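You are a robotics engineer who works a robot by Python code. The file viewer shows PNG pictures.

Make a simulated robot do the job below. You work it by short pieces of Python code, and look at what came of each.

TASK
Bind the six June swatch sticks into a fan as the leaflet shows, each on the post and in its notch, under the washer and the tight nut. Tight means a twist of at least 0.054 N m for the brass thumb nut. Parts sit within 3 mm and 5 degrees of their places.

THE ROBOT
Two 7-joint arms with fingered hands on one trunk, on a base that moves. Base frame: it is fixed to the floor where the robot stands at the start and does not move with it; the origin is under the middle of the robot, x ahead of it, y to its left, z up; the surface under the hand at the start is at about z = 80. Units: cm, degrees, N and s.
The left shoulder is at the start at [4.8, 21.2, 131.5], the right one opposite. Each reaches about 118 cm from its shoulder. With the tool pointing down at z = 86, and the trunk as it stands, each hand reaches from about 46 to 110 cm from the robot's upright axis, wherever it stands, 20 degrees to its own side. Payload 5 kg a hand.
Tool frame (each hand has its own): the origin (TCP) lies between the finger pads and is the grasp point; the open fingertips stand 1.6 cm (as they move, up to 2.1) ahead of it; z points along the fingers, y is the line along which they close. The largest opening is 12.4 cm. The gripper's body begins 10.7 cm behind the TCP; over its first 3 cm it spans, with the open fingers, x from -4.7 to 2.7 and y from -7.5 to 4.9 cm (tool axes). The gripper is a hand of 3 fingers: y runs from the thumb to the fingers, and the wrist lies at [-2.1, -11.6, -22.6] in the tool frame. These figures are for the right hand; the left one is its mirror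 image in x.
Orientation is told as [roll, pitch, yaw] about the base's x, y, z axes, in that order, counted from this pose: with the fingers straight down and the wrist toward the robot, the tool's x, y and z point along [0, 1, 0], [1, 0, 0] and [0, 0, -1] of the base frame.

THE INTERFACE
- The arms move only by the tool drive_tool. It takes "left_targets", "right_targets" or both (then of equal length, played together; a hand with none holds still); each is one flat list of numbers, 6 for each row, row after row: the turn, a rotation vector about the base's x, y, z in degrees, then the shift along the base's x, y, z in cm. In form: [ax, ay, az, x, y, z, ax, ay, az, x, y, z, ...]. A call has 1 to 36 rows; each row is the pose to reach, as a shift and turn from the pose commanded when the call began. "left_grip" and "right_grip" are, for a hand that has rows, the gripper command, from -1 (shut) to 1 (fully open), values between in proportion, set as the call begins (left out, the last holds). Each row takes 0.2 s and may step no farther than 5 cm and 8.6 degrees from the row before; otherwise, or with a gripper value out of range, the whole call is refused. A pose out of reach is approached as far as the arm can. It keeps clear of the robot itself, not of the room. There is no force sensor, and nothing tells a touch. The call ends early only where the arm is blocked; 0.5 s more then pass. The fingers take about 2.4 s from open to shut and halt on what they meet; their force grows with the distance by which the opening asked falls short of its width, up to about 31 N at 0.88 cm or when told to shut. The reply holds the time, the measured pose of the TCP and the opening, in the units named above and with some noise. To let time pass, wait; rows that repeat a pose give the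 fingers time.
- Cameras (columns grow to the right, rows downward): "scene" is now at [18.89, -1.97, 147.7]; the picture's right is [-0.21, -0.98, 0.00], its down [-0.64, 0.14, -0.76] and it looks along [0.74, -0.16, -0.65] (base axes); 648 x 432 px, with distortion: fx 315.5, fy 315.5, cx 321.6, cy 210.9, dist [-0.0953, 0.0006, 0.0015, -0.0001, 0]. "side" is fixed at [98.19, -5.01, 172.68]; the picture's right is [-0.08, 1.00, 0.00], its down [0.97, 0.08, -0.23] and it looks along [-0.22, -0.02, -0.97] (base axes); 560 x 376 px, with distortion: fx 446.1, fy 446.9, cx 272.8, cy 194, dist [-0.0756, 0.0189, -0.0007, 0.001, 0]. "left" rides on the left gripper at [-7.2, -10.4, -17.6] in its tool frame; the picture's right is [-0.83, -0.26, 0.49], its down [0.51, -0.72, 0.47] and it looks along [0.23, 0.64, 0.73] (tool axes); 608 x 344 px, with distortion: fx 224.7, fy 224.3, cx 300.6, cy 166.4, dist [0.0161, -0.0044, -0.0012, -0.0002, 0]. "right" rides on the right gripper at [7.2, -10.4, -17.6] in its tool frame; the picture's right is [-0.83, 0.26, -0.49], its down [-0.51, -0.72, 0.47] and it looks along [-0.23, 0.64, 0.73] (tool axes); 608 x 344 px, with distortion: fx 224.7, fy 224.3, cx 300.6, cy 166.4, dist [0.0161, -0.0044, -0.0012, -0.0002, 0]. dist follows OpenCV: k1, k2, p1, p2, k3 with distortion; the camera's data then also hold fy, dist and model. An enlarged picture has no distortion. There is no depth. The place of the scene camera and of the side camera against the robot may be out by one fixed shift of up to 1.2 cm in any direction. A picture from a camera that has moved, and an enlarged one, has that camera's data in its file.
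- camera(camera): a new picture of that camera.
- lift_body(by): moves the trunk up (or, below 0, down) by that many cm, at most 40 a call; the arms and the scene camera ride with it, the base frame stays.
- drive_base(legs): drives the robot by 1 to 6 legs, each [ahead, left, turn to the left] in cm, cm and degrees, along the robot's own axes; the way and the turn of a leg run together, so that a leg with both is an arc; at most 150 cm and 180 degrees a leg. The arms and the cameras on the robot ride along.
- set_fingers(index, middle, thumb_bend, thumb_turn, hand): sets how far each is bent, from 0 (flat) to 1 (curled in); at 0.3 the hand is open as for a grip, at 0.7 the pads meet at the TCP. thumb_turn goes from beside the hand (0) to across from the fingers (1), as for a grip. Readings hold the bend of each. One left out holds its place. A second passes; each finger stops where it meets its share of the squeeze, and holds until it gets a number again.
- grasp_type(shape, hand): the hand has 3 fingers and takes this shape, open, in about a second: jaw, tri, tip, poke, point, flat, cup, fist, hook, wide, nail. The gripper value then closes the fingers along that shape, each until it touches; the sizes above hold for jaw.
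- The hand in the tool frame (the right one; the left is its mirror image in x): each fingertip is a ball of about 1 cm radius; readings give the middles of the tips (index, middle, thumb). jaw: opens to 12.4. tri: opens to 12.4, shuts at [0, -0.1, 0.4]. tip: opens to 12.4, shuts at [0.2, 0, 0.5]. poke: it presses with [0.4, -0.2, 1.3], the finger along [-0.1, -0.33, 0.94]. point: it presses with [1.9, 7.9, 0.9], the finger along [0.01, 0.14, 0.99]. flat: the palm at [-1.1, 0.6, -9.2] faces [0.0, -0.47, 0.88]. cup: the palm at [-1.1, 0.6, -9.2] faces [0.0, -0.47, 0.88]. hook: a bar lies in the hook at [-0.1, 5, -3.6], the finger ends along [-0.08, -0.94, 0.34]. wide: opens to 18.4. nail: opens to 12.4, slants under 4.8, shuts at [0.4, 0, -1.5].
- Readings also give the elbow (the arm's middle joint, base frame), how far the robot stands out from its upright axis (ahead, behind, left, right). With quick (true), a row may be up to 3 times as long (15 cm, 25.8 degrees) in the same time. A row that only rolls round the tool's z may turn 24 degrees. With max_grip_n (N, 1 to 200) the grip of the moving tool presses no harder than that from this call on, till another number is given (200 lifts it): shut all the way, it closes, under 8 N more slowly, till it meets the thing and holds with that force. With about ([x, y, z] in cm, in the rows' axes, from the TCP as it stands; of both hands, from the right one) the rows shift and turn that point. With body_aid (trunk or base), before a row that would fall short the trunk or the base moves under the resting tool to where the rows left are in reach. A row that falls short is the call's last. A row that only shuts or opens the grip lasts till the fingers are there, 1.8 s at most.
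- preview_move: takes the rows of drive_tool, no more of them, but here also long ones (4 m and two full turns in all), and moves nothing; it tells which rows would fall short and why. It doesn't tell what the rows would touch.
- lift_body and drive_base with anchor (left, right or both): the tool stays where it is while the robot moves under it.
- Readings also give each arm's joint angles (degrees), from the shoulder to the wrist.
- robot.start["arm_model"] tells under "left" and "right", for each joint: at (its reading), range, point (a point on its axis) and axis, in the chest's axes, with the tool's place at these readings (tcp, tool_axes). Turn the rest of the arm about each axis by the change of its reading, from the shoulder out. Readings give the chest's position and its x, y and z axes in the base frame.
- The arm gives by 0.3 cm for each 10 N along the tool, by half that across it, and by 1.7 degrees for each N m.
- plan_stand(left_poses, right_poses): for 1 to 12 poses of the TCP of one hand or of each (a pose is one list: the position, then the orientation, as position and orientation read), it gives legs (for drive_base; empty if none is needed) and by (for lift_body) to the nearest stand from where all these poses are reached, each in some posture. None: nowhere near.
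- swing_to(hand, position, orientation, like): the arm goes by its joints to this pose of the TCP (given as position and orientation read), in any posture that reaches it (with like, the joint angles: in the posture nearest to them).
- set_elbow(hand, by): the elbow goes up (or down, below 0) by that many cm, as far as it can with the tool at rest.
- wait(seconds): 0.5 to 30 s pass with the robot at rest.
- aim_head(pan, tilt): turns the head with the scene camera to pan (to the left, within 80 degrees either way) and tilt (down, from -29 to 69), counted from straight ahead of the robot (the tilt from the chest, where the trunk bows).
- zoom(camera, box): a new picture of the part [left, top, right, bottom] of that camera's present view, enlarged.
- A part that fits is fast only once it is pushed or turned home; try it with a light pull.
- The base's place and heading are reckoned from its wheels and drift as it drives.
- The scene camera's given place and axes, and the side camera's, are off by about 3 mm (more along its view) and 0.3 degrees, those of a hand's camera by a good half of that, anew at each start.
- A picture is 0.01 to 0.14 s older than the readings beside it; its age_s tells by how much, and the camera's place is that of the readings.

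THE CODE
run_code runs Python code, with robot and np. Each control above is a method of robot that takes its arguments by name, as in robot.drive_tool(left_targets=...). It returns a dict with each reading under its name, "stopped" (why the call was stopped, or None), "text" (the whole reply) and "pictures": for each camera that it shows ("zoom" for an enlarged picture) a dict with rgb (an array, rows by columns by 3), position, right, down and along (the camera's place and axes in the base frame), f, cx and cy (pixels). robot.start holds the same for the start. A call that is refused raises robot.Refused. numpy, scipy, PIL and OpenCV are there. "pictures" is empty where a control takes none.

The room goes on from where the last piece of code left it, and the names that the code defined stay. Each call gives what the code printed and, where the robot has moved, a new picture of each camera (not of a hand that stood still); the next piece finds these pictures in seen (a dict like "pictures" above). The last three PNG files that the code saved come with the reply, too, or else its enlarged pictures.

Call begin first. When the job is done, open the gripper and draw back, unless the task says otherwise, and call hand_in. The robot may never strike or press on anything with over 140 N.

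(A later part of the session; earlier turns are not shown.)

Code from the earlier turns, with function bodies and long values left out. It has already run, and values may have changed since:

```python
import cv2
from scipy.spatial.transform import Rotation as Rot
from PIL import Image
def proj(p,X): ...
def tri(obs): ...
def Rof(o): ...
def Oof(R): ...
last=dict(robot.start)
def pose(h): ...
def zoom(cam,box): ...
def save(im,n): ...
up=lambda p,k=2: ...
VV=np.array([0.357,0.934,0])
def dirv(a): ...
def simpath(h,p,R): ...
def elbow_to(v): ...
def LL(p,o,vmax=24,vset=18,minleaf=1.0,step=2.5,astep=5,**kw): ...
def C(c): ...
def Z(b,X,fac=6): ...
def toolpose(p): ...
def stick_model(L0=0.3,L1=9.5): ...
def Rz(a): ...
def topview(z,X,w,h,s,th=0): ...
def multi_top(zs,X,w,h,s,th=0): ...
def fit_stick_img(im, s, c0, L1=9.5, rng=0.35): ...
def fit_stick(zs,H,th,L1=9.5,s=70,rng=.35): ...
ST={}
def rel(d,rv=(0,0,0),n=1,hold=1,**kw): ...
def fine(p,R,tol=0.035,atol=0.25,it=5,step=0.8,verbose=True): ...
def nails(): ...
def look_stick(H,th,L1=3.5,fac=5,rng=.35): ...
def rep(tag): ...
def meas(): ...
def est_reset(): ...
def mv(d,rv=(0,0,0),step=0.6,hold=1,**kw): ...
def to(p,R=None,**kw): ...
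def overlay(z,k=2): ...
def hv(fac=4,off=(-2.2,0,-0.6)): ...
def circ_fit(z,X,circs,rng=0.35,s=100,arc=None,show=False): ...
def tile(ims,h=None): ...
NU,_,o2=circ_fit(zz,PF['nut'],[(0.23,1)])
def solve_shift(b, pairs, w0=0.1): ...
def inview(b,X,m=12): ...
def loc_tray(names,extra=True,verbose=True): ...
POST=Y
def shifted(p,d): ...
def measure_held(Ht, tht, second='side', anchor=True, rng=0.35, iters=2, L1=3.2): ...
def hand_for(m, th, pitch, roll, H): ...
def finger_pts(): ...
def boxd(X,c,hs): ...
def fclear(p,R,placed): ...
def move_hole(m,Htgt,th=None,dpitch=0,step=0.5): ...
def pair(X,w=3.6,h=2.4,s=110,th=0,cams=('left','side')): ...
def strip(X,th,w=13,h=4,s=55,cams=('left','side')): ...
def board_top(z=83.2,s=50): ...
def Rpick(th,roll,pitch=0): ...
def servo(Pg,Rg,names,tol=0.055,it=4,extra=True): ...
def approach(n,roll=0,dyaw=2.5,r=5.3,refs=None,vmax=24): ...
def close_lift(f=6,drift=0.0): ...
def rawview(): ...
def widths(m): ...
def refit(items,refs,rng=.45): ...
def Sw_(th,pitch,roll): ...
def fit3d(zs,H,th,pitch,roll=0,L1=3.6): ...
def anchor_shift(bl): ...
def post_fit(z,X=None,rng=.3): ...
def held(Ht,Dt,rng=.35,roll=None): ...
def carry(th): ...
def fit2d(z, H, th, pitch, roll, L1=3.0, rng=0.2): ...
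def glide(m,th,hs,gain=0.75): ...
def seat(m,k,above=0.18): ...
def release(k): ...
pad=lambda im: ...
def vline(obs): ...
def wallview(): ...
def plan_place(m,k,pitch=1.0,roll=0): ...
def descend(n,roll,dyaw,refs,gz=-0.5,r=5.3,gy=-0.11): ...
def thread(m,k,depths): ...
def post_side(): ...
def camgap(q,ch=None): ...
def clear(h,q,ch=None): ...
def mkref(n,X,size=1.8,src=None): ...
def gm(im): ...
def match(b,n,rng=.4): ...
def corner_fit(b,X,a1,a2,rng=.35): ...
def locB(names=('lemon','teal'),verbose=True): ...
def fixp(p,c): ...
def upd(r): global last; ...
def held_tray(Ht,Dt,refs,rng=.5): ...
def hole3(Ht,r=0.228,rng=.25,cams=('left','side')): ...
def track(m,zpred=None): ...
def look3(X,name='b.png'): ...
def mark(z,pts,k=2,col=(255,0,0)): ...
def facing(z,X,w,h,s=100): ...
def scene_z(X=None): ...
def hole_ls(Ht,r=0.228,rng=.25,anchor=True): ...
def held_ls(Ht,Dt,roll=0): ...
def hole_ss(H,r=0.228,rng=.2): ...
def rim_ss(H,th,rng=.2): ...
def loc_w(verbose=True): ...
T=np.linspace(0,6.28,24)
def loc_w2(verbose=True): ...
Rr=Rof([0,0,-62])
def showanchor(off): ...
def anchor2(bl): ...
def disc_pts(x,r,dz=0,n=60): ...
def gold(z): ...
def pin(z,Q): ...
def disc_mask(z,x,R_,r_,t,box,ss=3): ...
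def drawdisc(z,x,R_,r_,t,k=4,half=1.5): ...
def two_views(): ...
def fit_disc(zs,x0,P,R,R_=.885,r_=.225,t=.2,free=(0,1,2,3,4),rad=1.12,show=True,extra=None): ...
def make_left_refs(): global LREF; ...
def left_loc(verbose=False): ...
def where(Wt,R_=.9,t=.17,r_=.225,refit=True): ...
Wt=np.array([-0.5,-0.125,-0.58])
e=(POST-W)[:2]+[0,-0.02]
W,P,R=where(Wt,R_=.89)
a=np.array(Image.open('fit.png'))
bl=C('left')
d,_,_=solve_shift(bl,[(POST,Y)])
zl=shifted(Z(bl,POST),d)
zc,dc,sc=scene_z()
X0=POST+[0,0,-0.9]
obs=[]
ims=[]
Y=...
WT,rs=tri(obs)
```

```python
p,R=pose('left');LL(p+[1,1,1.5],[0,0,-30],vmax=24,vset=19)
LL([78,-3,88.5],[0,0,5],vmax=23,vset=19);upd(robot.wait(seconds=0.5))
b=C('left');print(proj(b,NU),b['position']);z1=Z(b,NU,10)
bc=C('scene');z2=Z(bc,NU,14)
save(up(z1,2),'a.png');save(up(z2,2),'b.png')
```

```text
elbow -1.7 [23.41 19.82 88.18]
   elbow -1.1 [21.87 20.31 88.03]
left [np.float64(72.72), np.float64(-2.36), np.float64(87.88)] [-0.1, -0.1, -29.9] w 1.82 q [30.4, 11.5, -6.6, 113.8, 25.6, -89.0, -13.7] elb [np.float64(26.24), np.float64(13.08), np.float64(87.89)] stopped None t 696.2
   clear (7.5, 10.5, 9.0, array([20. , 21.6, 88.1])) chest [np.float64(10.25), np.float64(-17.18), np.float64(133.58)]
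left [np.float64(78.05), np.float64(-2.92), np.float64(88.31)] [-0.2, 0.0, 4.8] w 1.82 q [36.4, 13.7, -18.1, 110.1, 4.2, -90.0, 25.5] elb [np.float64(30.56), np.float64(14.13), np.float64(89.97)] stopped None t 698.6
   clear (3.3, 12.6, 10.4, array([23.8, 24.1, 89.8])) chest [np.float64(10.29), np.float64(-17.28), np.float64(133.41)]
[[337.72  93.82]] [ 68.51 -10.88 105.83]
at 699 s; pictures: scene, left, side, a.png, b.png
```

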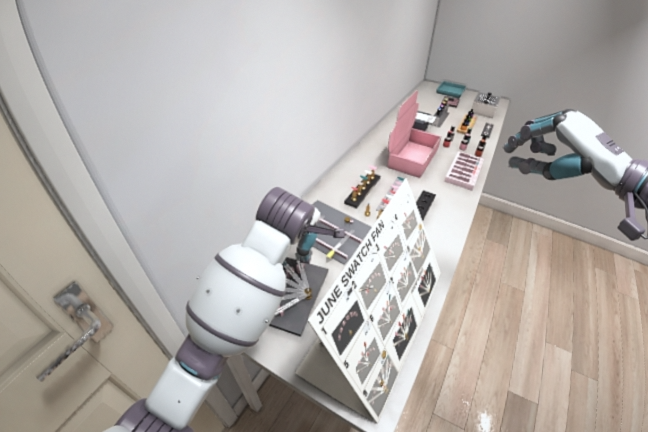

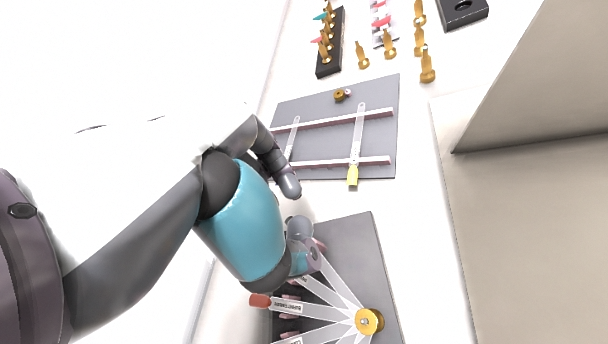

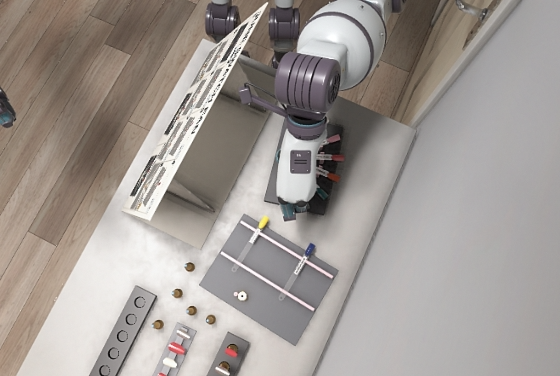

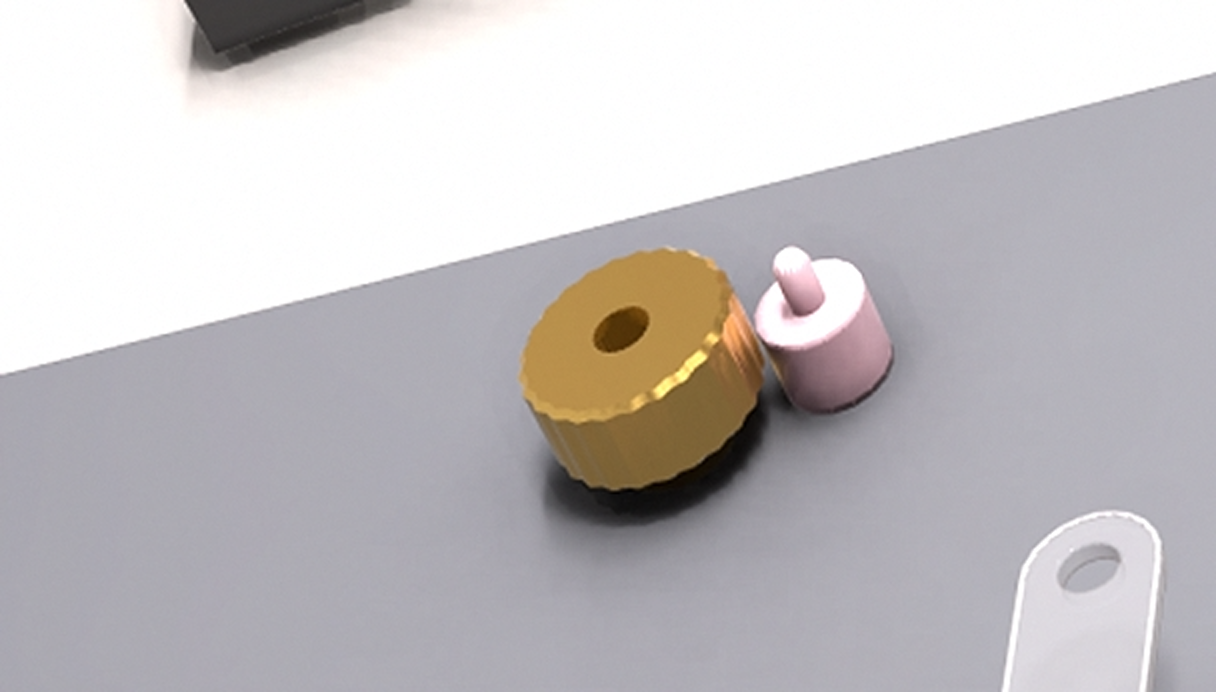

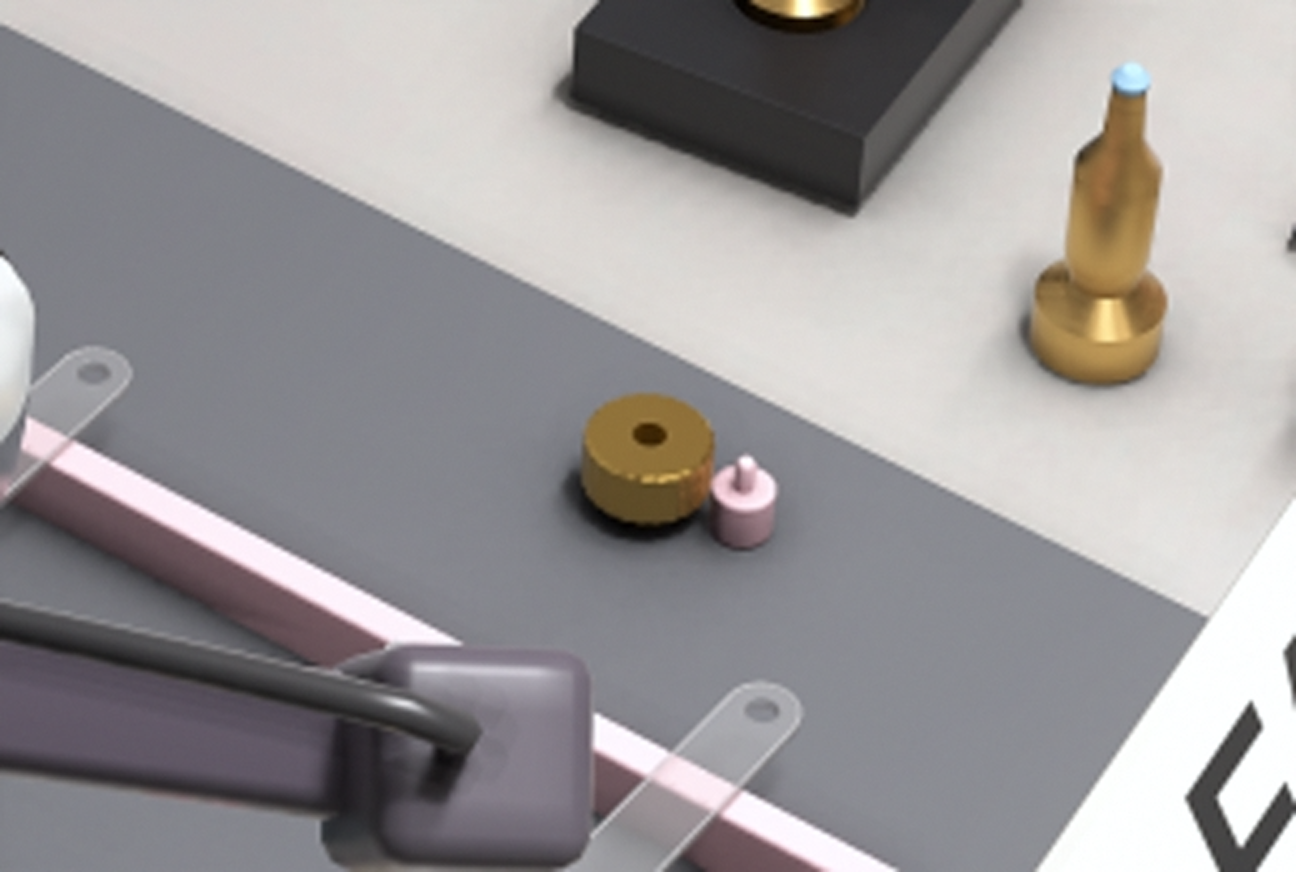

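```python
LL([80,1,92],[0,0,-45],vmax=24,vset=20)
ims=[];bc=C('scene')
for sh in ('tip','tri'):
    r=upd(robot.grasp_type(shape=sh,hand='left'));print(sh,r['stopped'],last['left_width'],last['left_fingertips'])
    for g in (-0.5,-0.6,-0.7,-0.8):
        upd(robot.drive_tool(left_targets=[0]*6,left_grip=g));upd(robot.wait(seconds=0.7));print(g,last['left_width'],last['left_fingertips'],last['left_bend'])
        if g==-0.7:
            P,R=meas();ims.append(np.hstack([cv2.resize(overlay(hv(4,(0,0,0)),1),(608,344)),cv2.resize(Z(C('scene'),P+[0,0,1.5],8)['rgb'],(516,344))]))
save(np.vstack(ims),'a.png')
```

```text
elbow -1.1 [24.09 22.53 89.15]
   elbow -1.9 [25.29 20.54 89.05]
   elbow -1.4 [26.28 22.44 90.36]
left [np.float64(80.23), np.float64(1.12), np.float64(91.93)] [0.4, 0.0, -44.7] w 1.82 q [42.7, 16.4, -6.6, 100.9, 40.3, -91.2, -27.4] elb [np.float64(35.15), np.float64(16.96), np.float64(92.94)] stopped None t 705.5
   clear (16.6, 2.5, 4.0, array([26.8, 28.5, 92.8])) chest [np.float64(10.27), np.float64(-17.19), np.float64(133.42)]
tip None 11.29 [[-0.02, 6.91, 0.41], [1.33, -0.42, -5.64], [-0.13, -6.86, 0.29]]
-0.5 3.12 [[-0.07, 2.48, 0.43], [1.33, -0.42, -5.64], [0.04, -2.67, 0.42]] [0.59, 0.93, 0.6, 1.0]
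-0.6 2.64 [[-0.2, 2.22, 0.48], [1.34, -0.33, -5.59], [-0.04, -2.38, 0.28]] [0.61, 0.93, 0.61, 1.0]
-0.7 1.57 [[-0.21, 1.95, 0.53], [1.29, -0.44, -5.8], [-0.03, -2.01, 0.42]] [0.63, 0.93, 0.65, 1.0]
-0.8 1.05 [[-0.29, 1.48, 0.4], [1.2, -0.51, -6.04], [-0.08, -1.61, 0.33]] [0.66, 0.95, 0.67, 1.0]
tri None 11.43 [[-1.09, 6.92, 0.54], [1.32, 6.18, 0.57], [-0.1, -6.79, 0.32]]
-0.5 2.89 [[-1.2, 2.48, 0.49], [1.2, 2.49, 0.45], [0.1, -2.54, 0.42]] [0.6, 0.6, 0.61, 1.0]
-0.6 2.57 [[-1.18, 2.22, 0.49], [1.19, 2.22, 0.38], [0.01, -2.33, 0.32]] [0.62, 0.62, 0.62, 1.0]
-0.7 1.63 [[-1.17, 1.91, 0.6], [1.17, 1.91, 0.52], [-0.06, -2.11, 0.38]] [0.63, 0.64, 0.65, 1.0]
-0.8 1.11 [[-1.26, 1.58, 0.45], [1.19, 1.52, 0.42], [-0.02, -1.68, 0.46]] [0.65, 0.66, 0.66, 1.0]
at 724 s; pictures: scene, left, side, a.png
```

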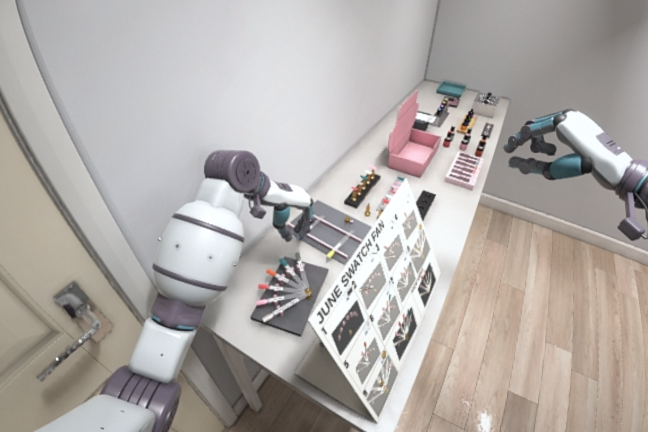

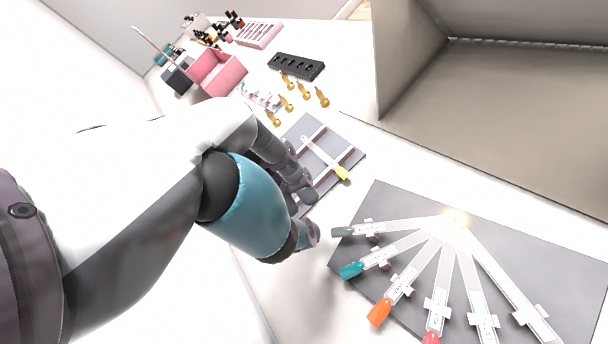

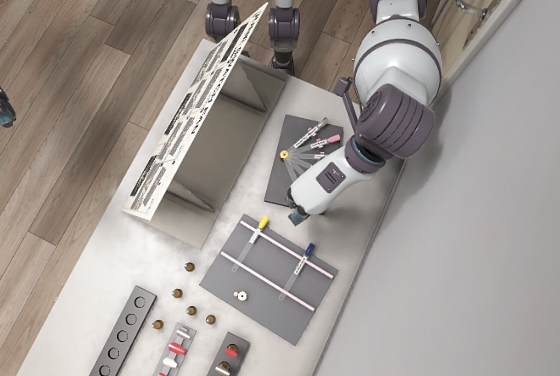

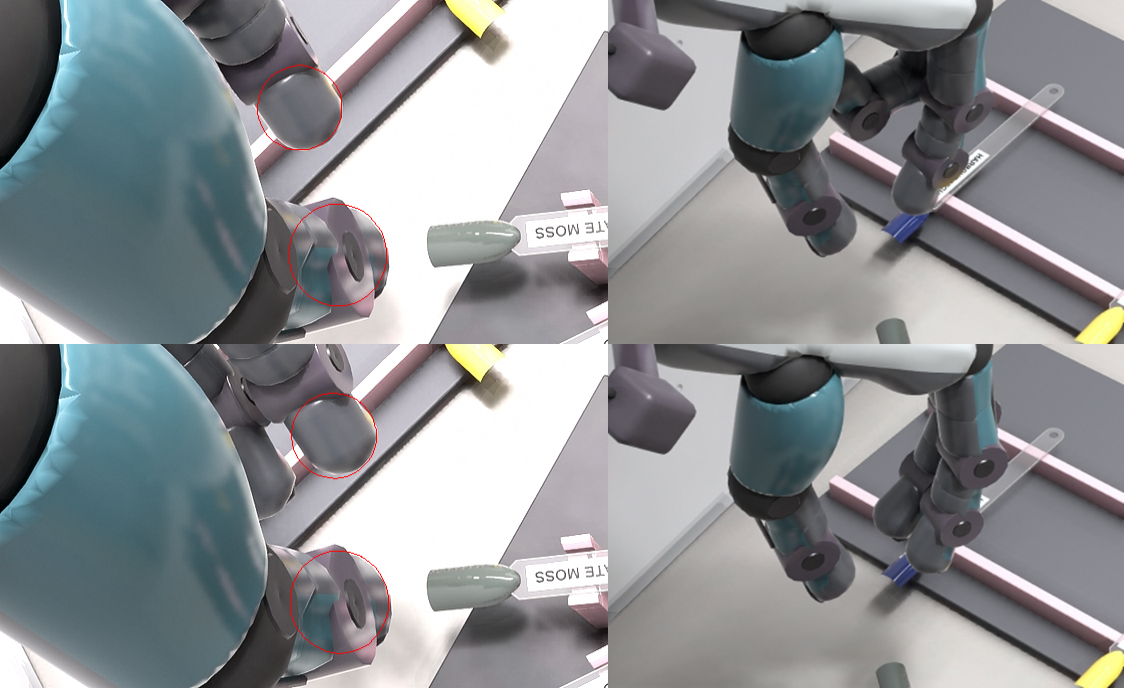

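```python
upd(robot.drive_tool(left_targets=[0]*6,left_grip=-0.56));upd(robot.wait(seconds=0.5));print(last['left_width'],last['left_fingertips'])
LL([88,-5,92],[0,0,-10],vmax=24,vset=20)
Rg=Rof([0,0,7]);Nt=np.array([0,0.16,0.3]);Pn=NU-Rg@Nt;print(Pn,simpath('left',Pn,Rg))
LL(Pn+[0,0,5],Rg,vmax=25,vset=21);upd(robot.wait(seconds=0.5))
P,R=loc_tray(['lemon','harb'],extra=False);b=C('left');d=P-toolpose(b)[0]
pts=[NU+[0.95*np.cos(t),0.95*np.sin(t),0] for t in T]+[NU]
save(mark(shifted(Z(b,NU,5),d),pts),'a.png')
```

```text
2.36 [[-1.23, 2.3, 0.47], [1.27, 2.28, 0.54], [-0.09, -2.33, 0.44]]
   elbow -1.6 [29.29 23.28 91.63]
   elbow -1.0 [30.89 21.9  92.14]
left [np.float64(87.99), np.float64(-5.07), np.float64(91.84)] [0.4, 0.2, -9.9] w 2.36 q [49.1, 12.0, -18.5, 95.0, 15.0, -84.9, 10.7] elb [np.float64(40.04), np.float64(12.79), np.float64(94.64)] stopped None t 730.0
   clear (7.3, 9.8, 7.7, array([32.7, 26.1, 94.7])) chest [np.float64(10.2), np.float64(-17.25), np.float64(133.53)]
[ 98.49 -11.13  82.1 ] (array([ 4.8, 11.1,  6.1]), np.float64(0.0), array([ 57.,   1., -21.,  66.,  -2., -70.,  28.]))
   elbow -1.4 [33.35 22.55 93.74]
   elbow -1.3 [37.31 22.12 95.82]
left [np.float64(98.56), np.float64(-11.02), np.float64(87.18)] [-0.2, -0.1, 7.0] w 2.36 q [60.5, 6.3, -29.0, 70.4, 5.1, -74.9, 32.8] elb [np.float64(47.18), np.float64(7.31), np.float64(100.26)] stopped None t 734.1
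   clear (3.1, 13.1, 9.4, array([ 41.4,  23.6, 100.2])) chest [np.float64(10.19), np.float64(-17.29), np.float64(133.45)]
  shift [-0.15 -0.04 -0.04] [0.004] [0.02 0.03 0.1 ]
at 735 s; pictures: scene, left, side, loc.png, a.png
```

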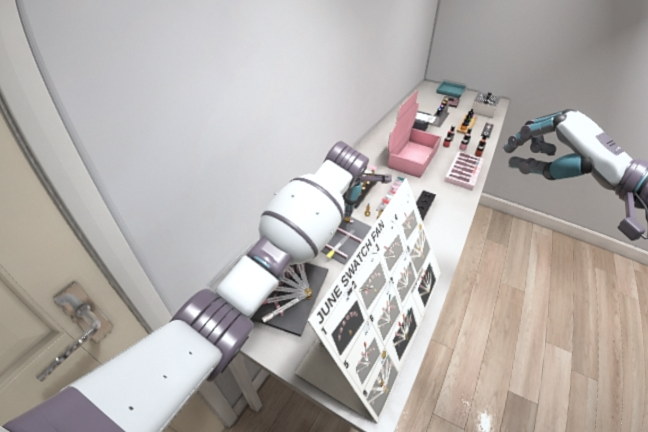

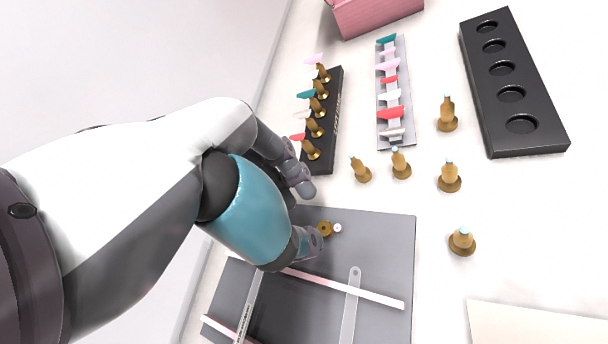

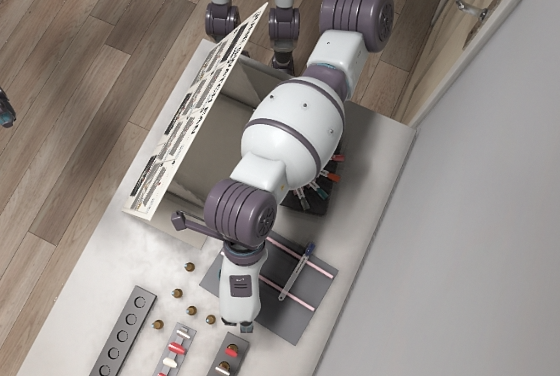

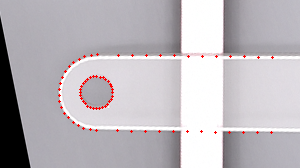

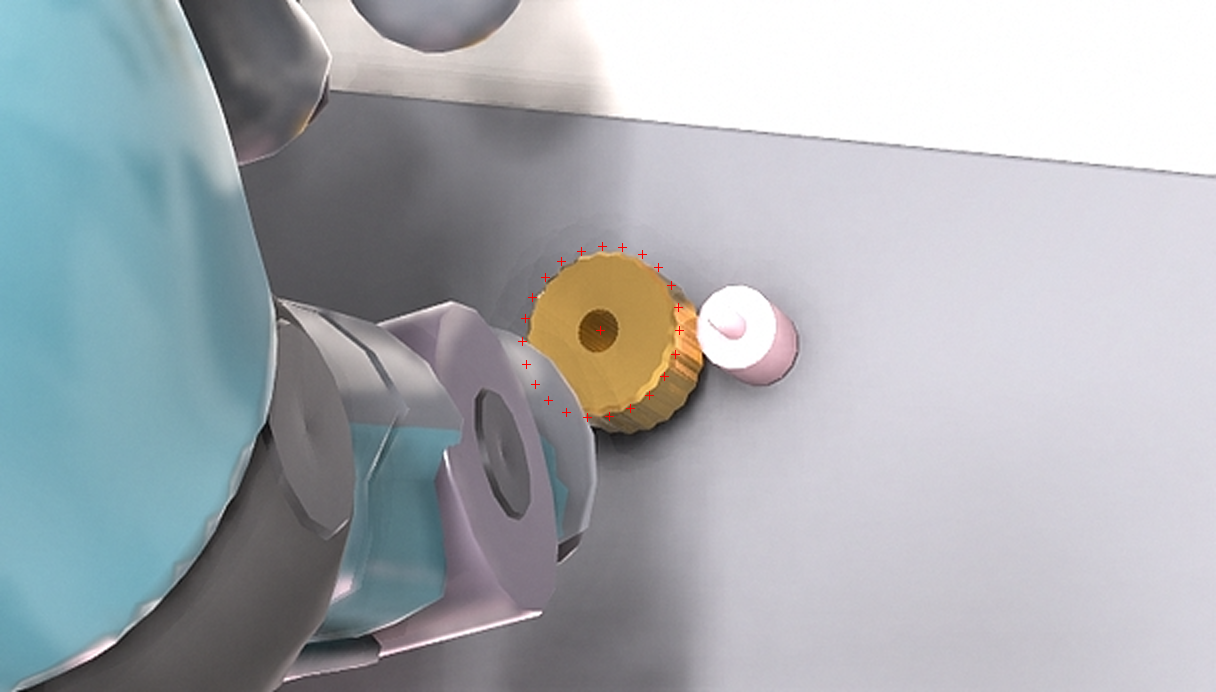

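```python
def loc_n(verbose=True):
    b=C('left');H,th=ST['lemon'];Hh,t,sc,o=fit_stick([Z(b,H+dirv(th)*1.2,6)],H,th,2.6);pairs=[(H,Hh)];ims=[o[:,:300]]
    Y,sc,o=circ_fit(Z(b,NU,6),NU,[(0.23,1)],rng=.3);pairs.append((NU,Y));ims.append(o)
    d,rs,sd=solve_shift(b,pairs);P,R=toolpose(b)
    if verbose: print('  shift',d,rs,sd,round(sc,2))
    save(tile(ims,200),'loc.png');return P+d,R
P,R=loc_n();print(Pn-P)
rel(Pn-P+[0,0,1.7],Rot.from_matrix(Rg@R.T).as_rotvec(degrees=True),n=4,hold=2);P,R=loc_n();print(Pn-P,last['left_fingertips'])
save(overlay(hv(5,(0,0,1))),'a.png')
```

```text
shift [-0.15 -0.04 -0.05] [0.012, 0.012] [0.02 0.02 0.07] 0.93
[-0.   -0.02 -5.06]
  shift [-0.06 -0.01 -0.07] [0.015, 0.015] [0.02 0.02 0.06] 0.96
[-0.04  0.05 -1.6 ] [[-1.23, 2.3, 0.47], [1.27, 2.28, 0.54], [-0.09, -2.33, 0.44]]
at 736 s; pictures: scene, left, side, loc.png, a.png
```

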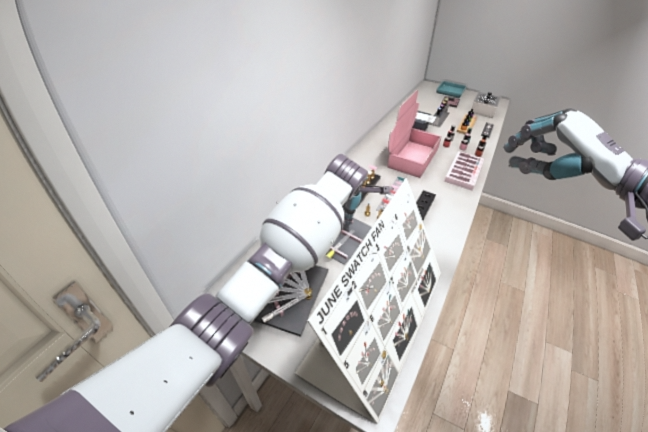

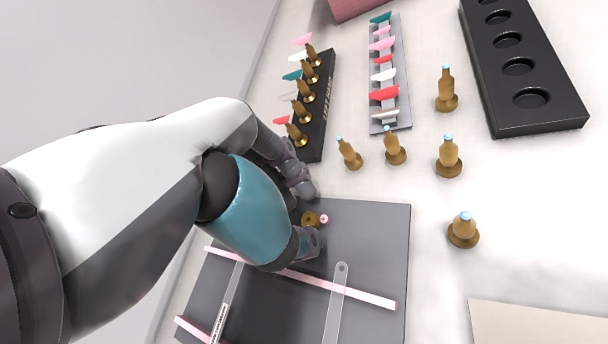

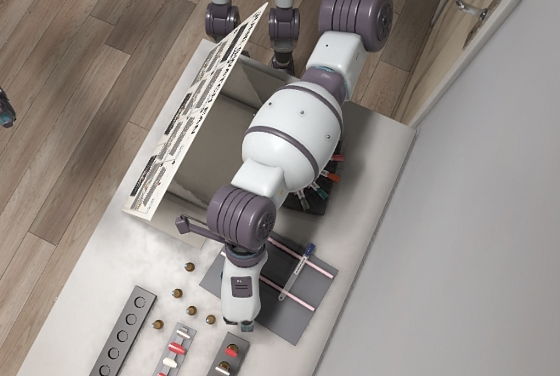

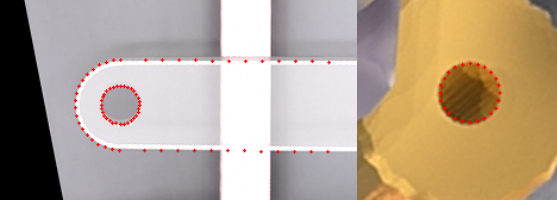

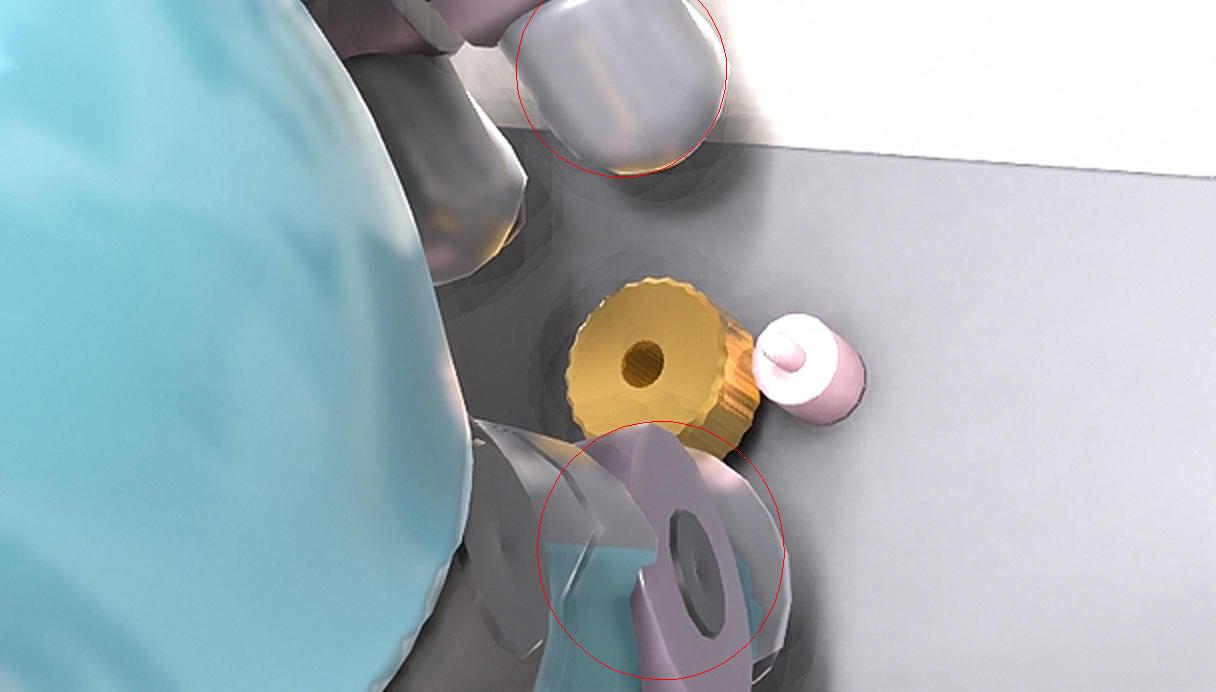

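```python
rel(Pn-P+[0,0,0.7],n=3,hold=2);P,R=loc_n();print(Pn-P,last['left_fingertips'])
rel(Pn-P+[0,0,0.25],n=2,hold=2);P,R=loc_n();print(Pn-P,last['left_fingertips'])
for i in range(3):
    e=Pn-P;rel([e[0]*.5,e[1]*.5,-0.1],n=1,hold=2);P,R=loc_n(False);print(R.T@(NU-P),Oof(R),last['left_fingertips'])
    if P[2]<Pn[2]+0.03: break
save(overlay(hv(5,(0,0,0.5))),'a.png')
```

```text
shift [-0.12 -0.1  -0.1 ] [0.016, 0.018] [0.02 0.02 0.06] 0.97
[ 0.1  -0.07 -0.72] [[-1.23, 2.3, 0.47], [1.27, 2.28, 0.54], [-0.09, -2.33, 0.44]]
  shift [-0.05 -0.09 -0.05] [0.025, 0.027] [0.02 0.03 0.06] 0.97
[ 0.03  0.03 -0.32] [[-1.23, 2.3, 0.47], [1.27, 2.28, 0.54], [-0.09, -2.33, 0.44]]
[0.03 0.2  0.52] [-0.07  0.07  6.99] [[-1.23, 2.3, 0.47], [1.27, 2.28, 0.54], [-0.09, -2.33, 0.44]]
[0.04 0.21 0.5 ] [-0.09  0.08  6.99] [[-1.23, 2.3, 0.47], [1.27, 2.28, 0.54], [-0.09, -2.33, 0.44]]
[0.03 0.19 0.39] [-0.1  -0.04  6.94] [[-1.23, 2.3, 0.47], [1.18, 2.18, 0.39], [0.04, -2.41, 0.29]]
at 740 s; pictures: scene, left, side, loc.png, a.png
```

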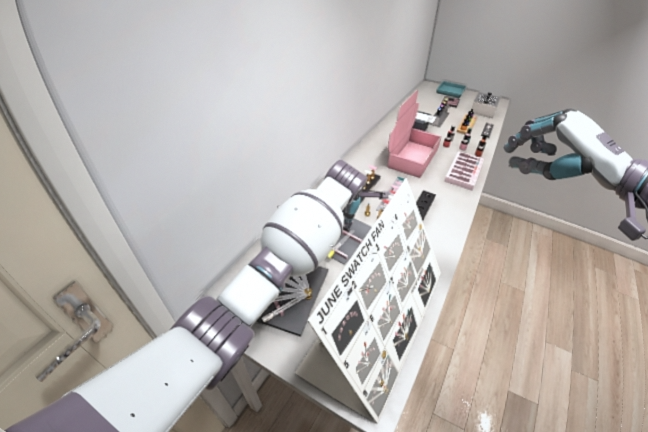

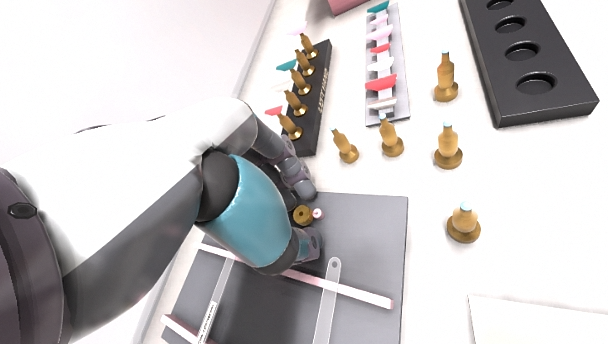

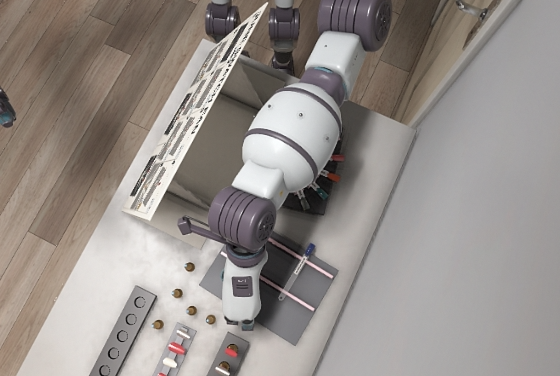

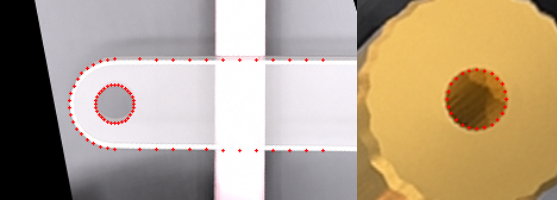

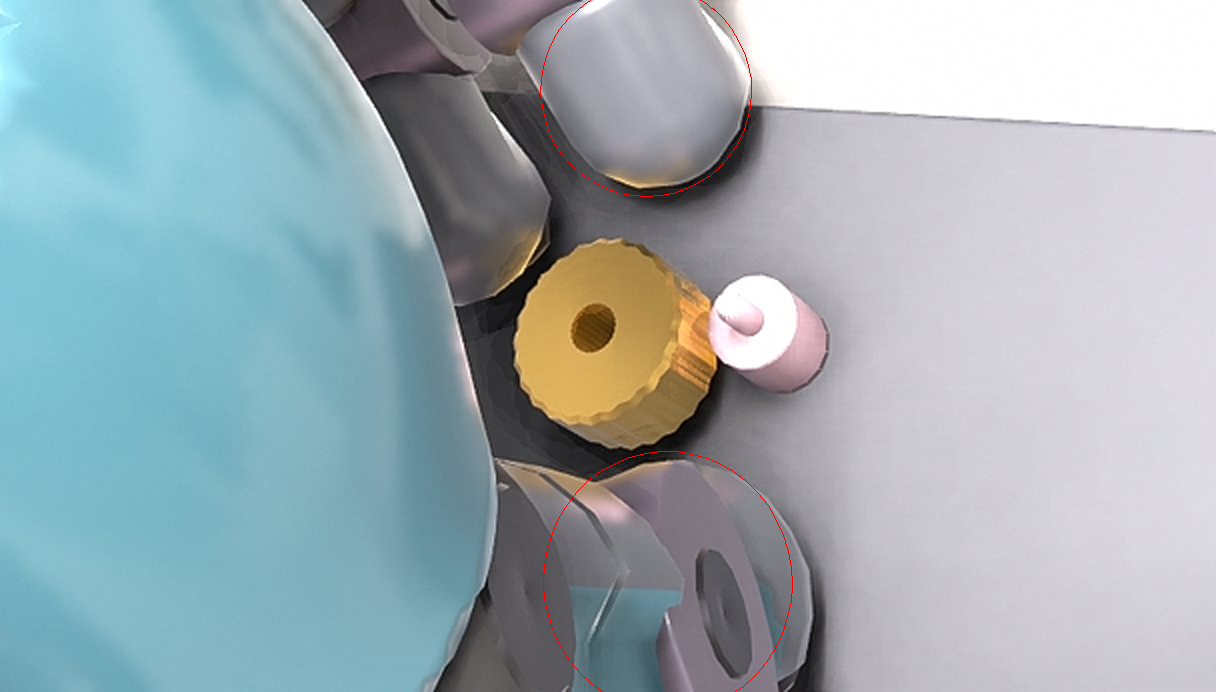

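```python
for i in range(2):
    rel([0,0,-0.08],n=1,hold=2);P,R=loc_n(False);print(R.T@(NU-P),Oof(R),last['left_fingertips'])
save(overlay(hv(5,(0,0,0.5))),'a.png')
```

```text
[0.03 0.08 0.4 ] [-0.24  0.08  7.  ] [[-1.13, 2.22, 0.34], [1.22, 2.35, 0.54], [0.04, -2.65, 0.37]]
[0.02 0.13 0.38] [-0.29  0.21  6.98] [[-1.17, 2.28, 0.59], [1.22, 2.35, 0.54], [0.04, -2.65, 0.37]]
at 743 s; pictures: scene, side, loc.png, a.png
```

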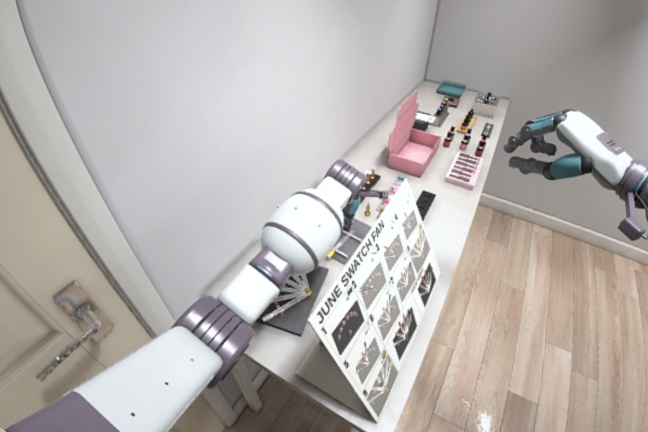

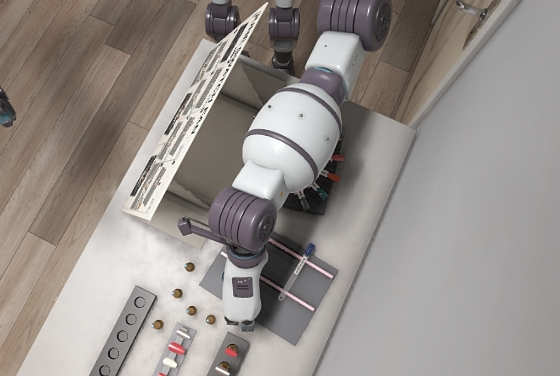

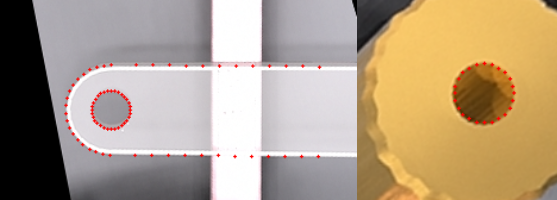

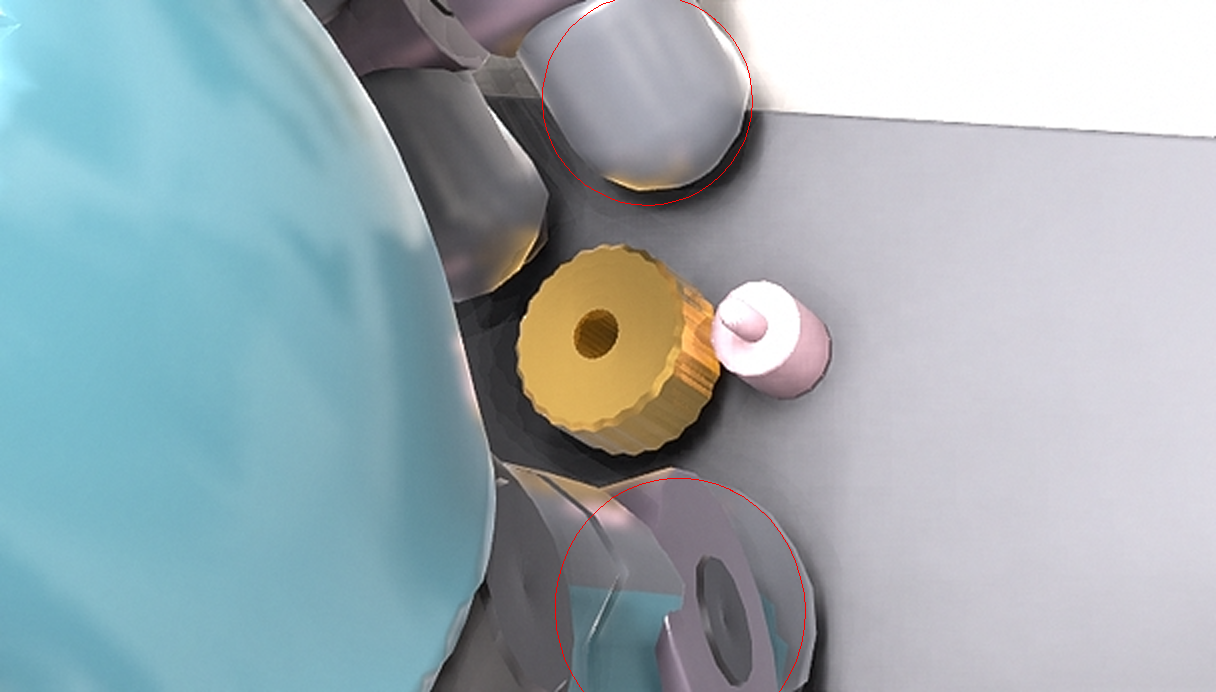

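```python
rel([0,0,0.17],n=1,hold=2);P,R=loc_n(False);print(R.T@(NU-P),last['left_fingertips'])
r=upd(robot.drive_tool(left_targets=[0]*6,left_grip=-1,max_grip_n=5));upd(robot.wait(seconds=1.2));print(last['left_width'],last['left_fingertips'])
a=overlay(hv(6,(0,0,0.5)),1)
rel([0,0,0.8],n=2);b_=overlay(hv(6,(0,0,0.5)),1);print(last['left_width'],last['left_fingertips'])
rel([0,0,1.2],n=2);print(last['left_width'],last['left_fingertips'])
save(np.vstack([np.hstack([a,b_]),overlay(hv(6,(0,0,0.5)))]),'a.png')
```

```text
[-0.04  0.13  0.41] [[-1.17, 2.28, 0.59], [1.22, 2.35, 0.54], [0.07, -2.42, 0.38]]
0.55 [[-1.37, 0.89, 0.54], [1.3, 1.19, 0.53], [0.22, -1.62, 0.45]]
0.54 [[-1.37, 0.89, 0.54], [1.3, 1.19, 0.53], [-0.03, -1.63, 0.43]]
0.54 [[-1.25, 1.0, 0.61], [1.26, 1.22, 0.44], [-0.03, -1.63, 0.43]]
at 747 s; pictures: scene, left, side, loc.png, a.png
```

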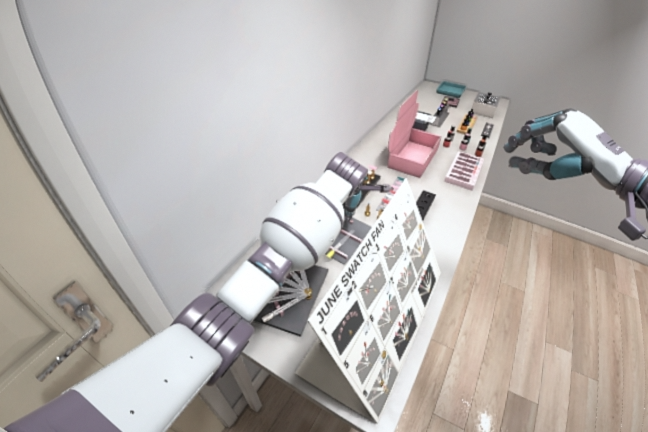

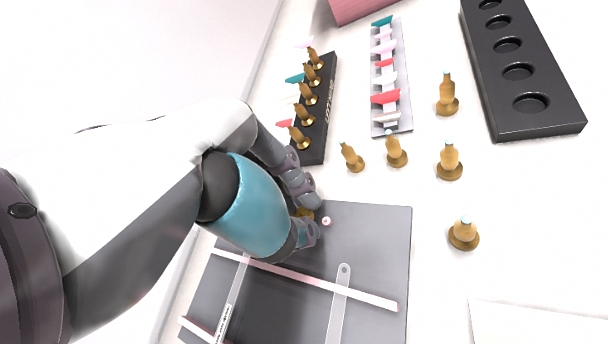

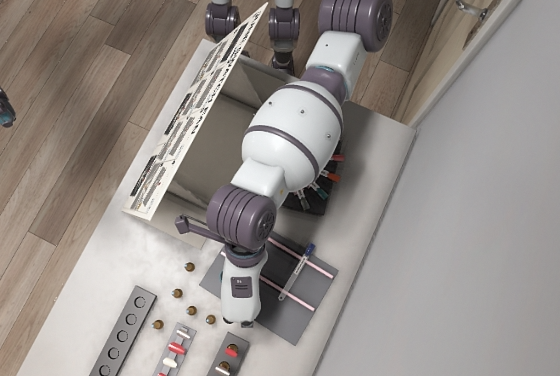

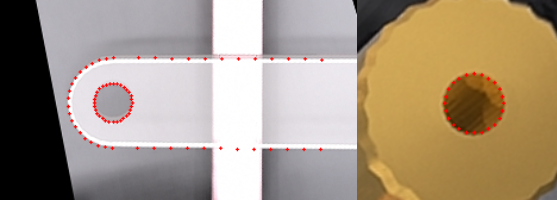

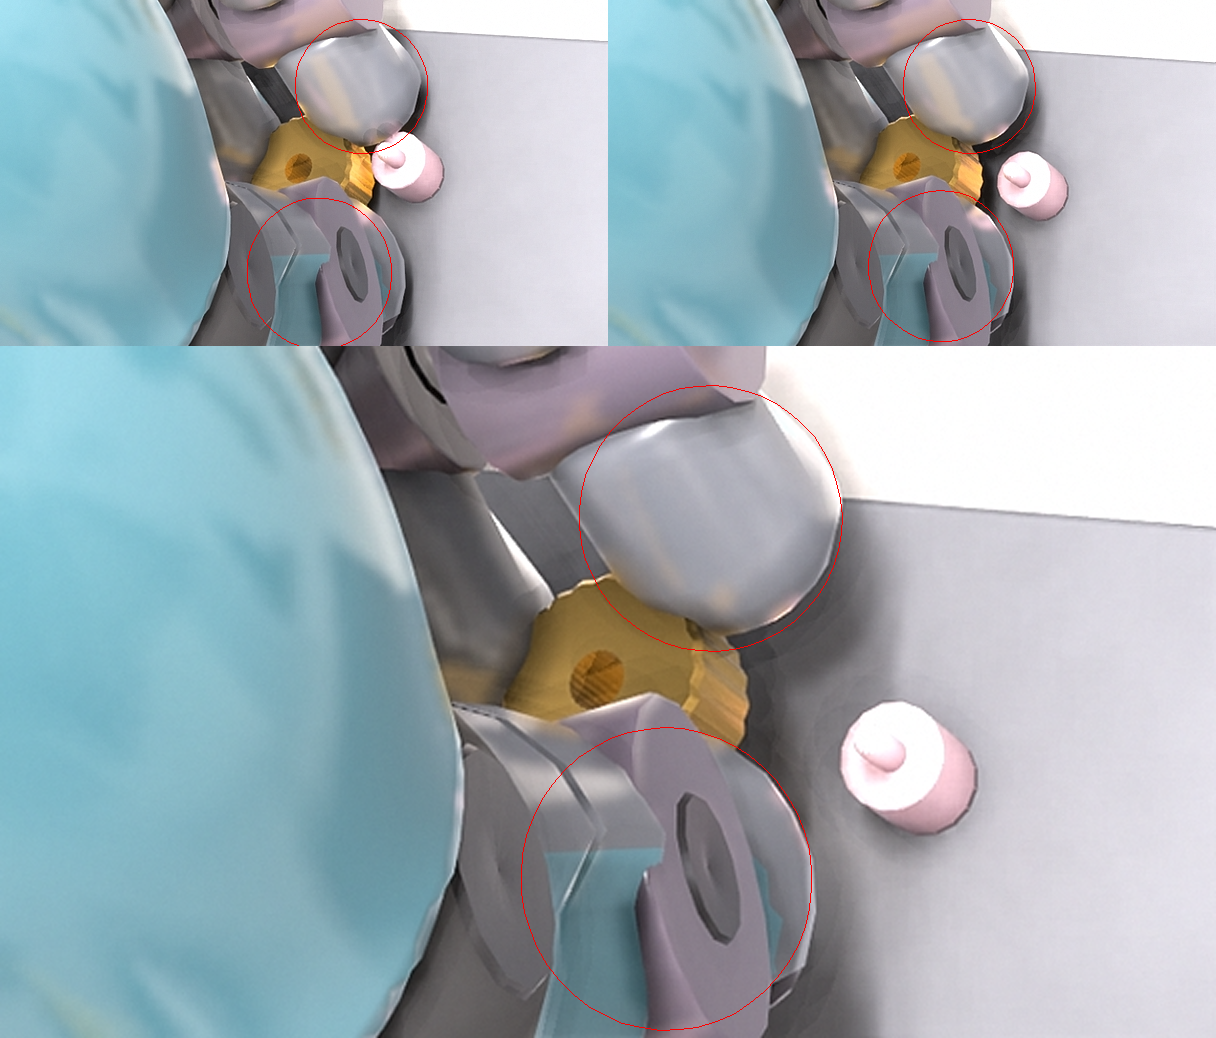

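```python
rel(np.array([0,0,5])+VV*1.0,n=4)
LL([84,-3,91],[0,0,-10],step=2,astep=4,vmax=24,vset=20);print(last['left_width'],last['left_fingertips'])
Rr=Rof([0,0,-62]);Nt=np.array([0,0.15,0.4]);tp=POST+[0,0,3.2]+Rr[:,0]*1.2-Rr@Nt
LL(tp+[2,1,1.5],Rof([0,0,-35]),step=2,astep=4,vmax=23,vset=19)
LL(tp,Rr,step=2,astep=4,vmax=26,vset=22);upd(robot.wait(seconds=0.5));print(last['left_width'],last['left_fingertips'],camgap(np.array(last['left_joint angles'])))
save(overlay(hv(6,(-0.8,0,1.0))),'a.png');save(up(Z(C('scene'),POST+[0,0,1.5],12),2),'b.png')
```

```text
elbow -1.4 [ 42.09  22.07 100.4 ]
   elbow -2.5 [37.78 21.05 96.15]
   elbow -2.0 [33.88 21.76 93.52]
left [np.float64(83.96), np.float64(-2.99), np.float64(90.86)] [0.2, -0.2, -10.0] w 0.58 q [43.7, 14.0, -16.2, 101.7, 15.7, -85.8, 10.0] elb [np.float64(35.99), np.float64(14.4), np.float64(92.51)] stopped None t 754.4
   clear (7.5, 9.2, 7.5, array([28.5, 26.4, 92.5])) chest [np.float64(10.24), np.float64(-17.24), np.float64(133.37)]
0.58 [[-1.15, 1.05, 0.51], [1.26, 1.22, 0.44], [-0.03, -1.63, 0.43]]
   elbow -1.8 [29.74 21.26 91.06]
   elbow -1.5 [25.48 21.66 89.74]
left [np.float64(71.94), np.float64(-3.11), np.float64(90.1)] [0.3, 0.0, -34.7] w 0.41 q [32.3, 15.8, -9.7, 115.4, 31.1, -90.0, -12.6] elb [np.float64(27.65), np.float64(16.49), np.float64(89.21)] stopped None t 759.0
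   clear (7.5, 9.2, 7.6, array([19.8, 25.1, 89.2])) chest [np.float64(10.08), np.float64(-17.15), np.float64(133.54)]
   elbow -1.6 [21.27 23.32 88.87]
left [np.float64(70.13), np.float64(-4.09), np.float64(88.55)] [-0.1, 0.2, -62.1] w 0.33 q [33.9, 15.3, -8.0, 110.1, 46.5, -95.8, -37.7] elb [np.float64(28.98), np.float64(16.09), np.float64(89.6)] stopped None t 762.4
   clear (11.7, 7.4, 7.1, array([21.3, 25.3, 89.5])) chest [np.float64(10.27), np.float64(-17.23), np.float64(133.46)]
0.35 [[-1.31, 1.01, 0.59], [1.26, 1.22, 0.44], [-0.03, -1.62, 0.38]] 1.8
at 763 s; pictures: scene, left, side, a.png, b.png
```

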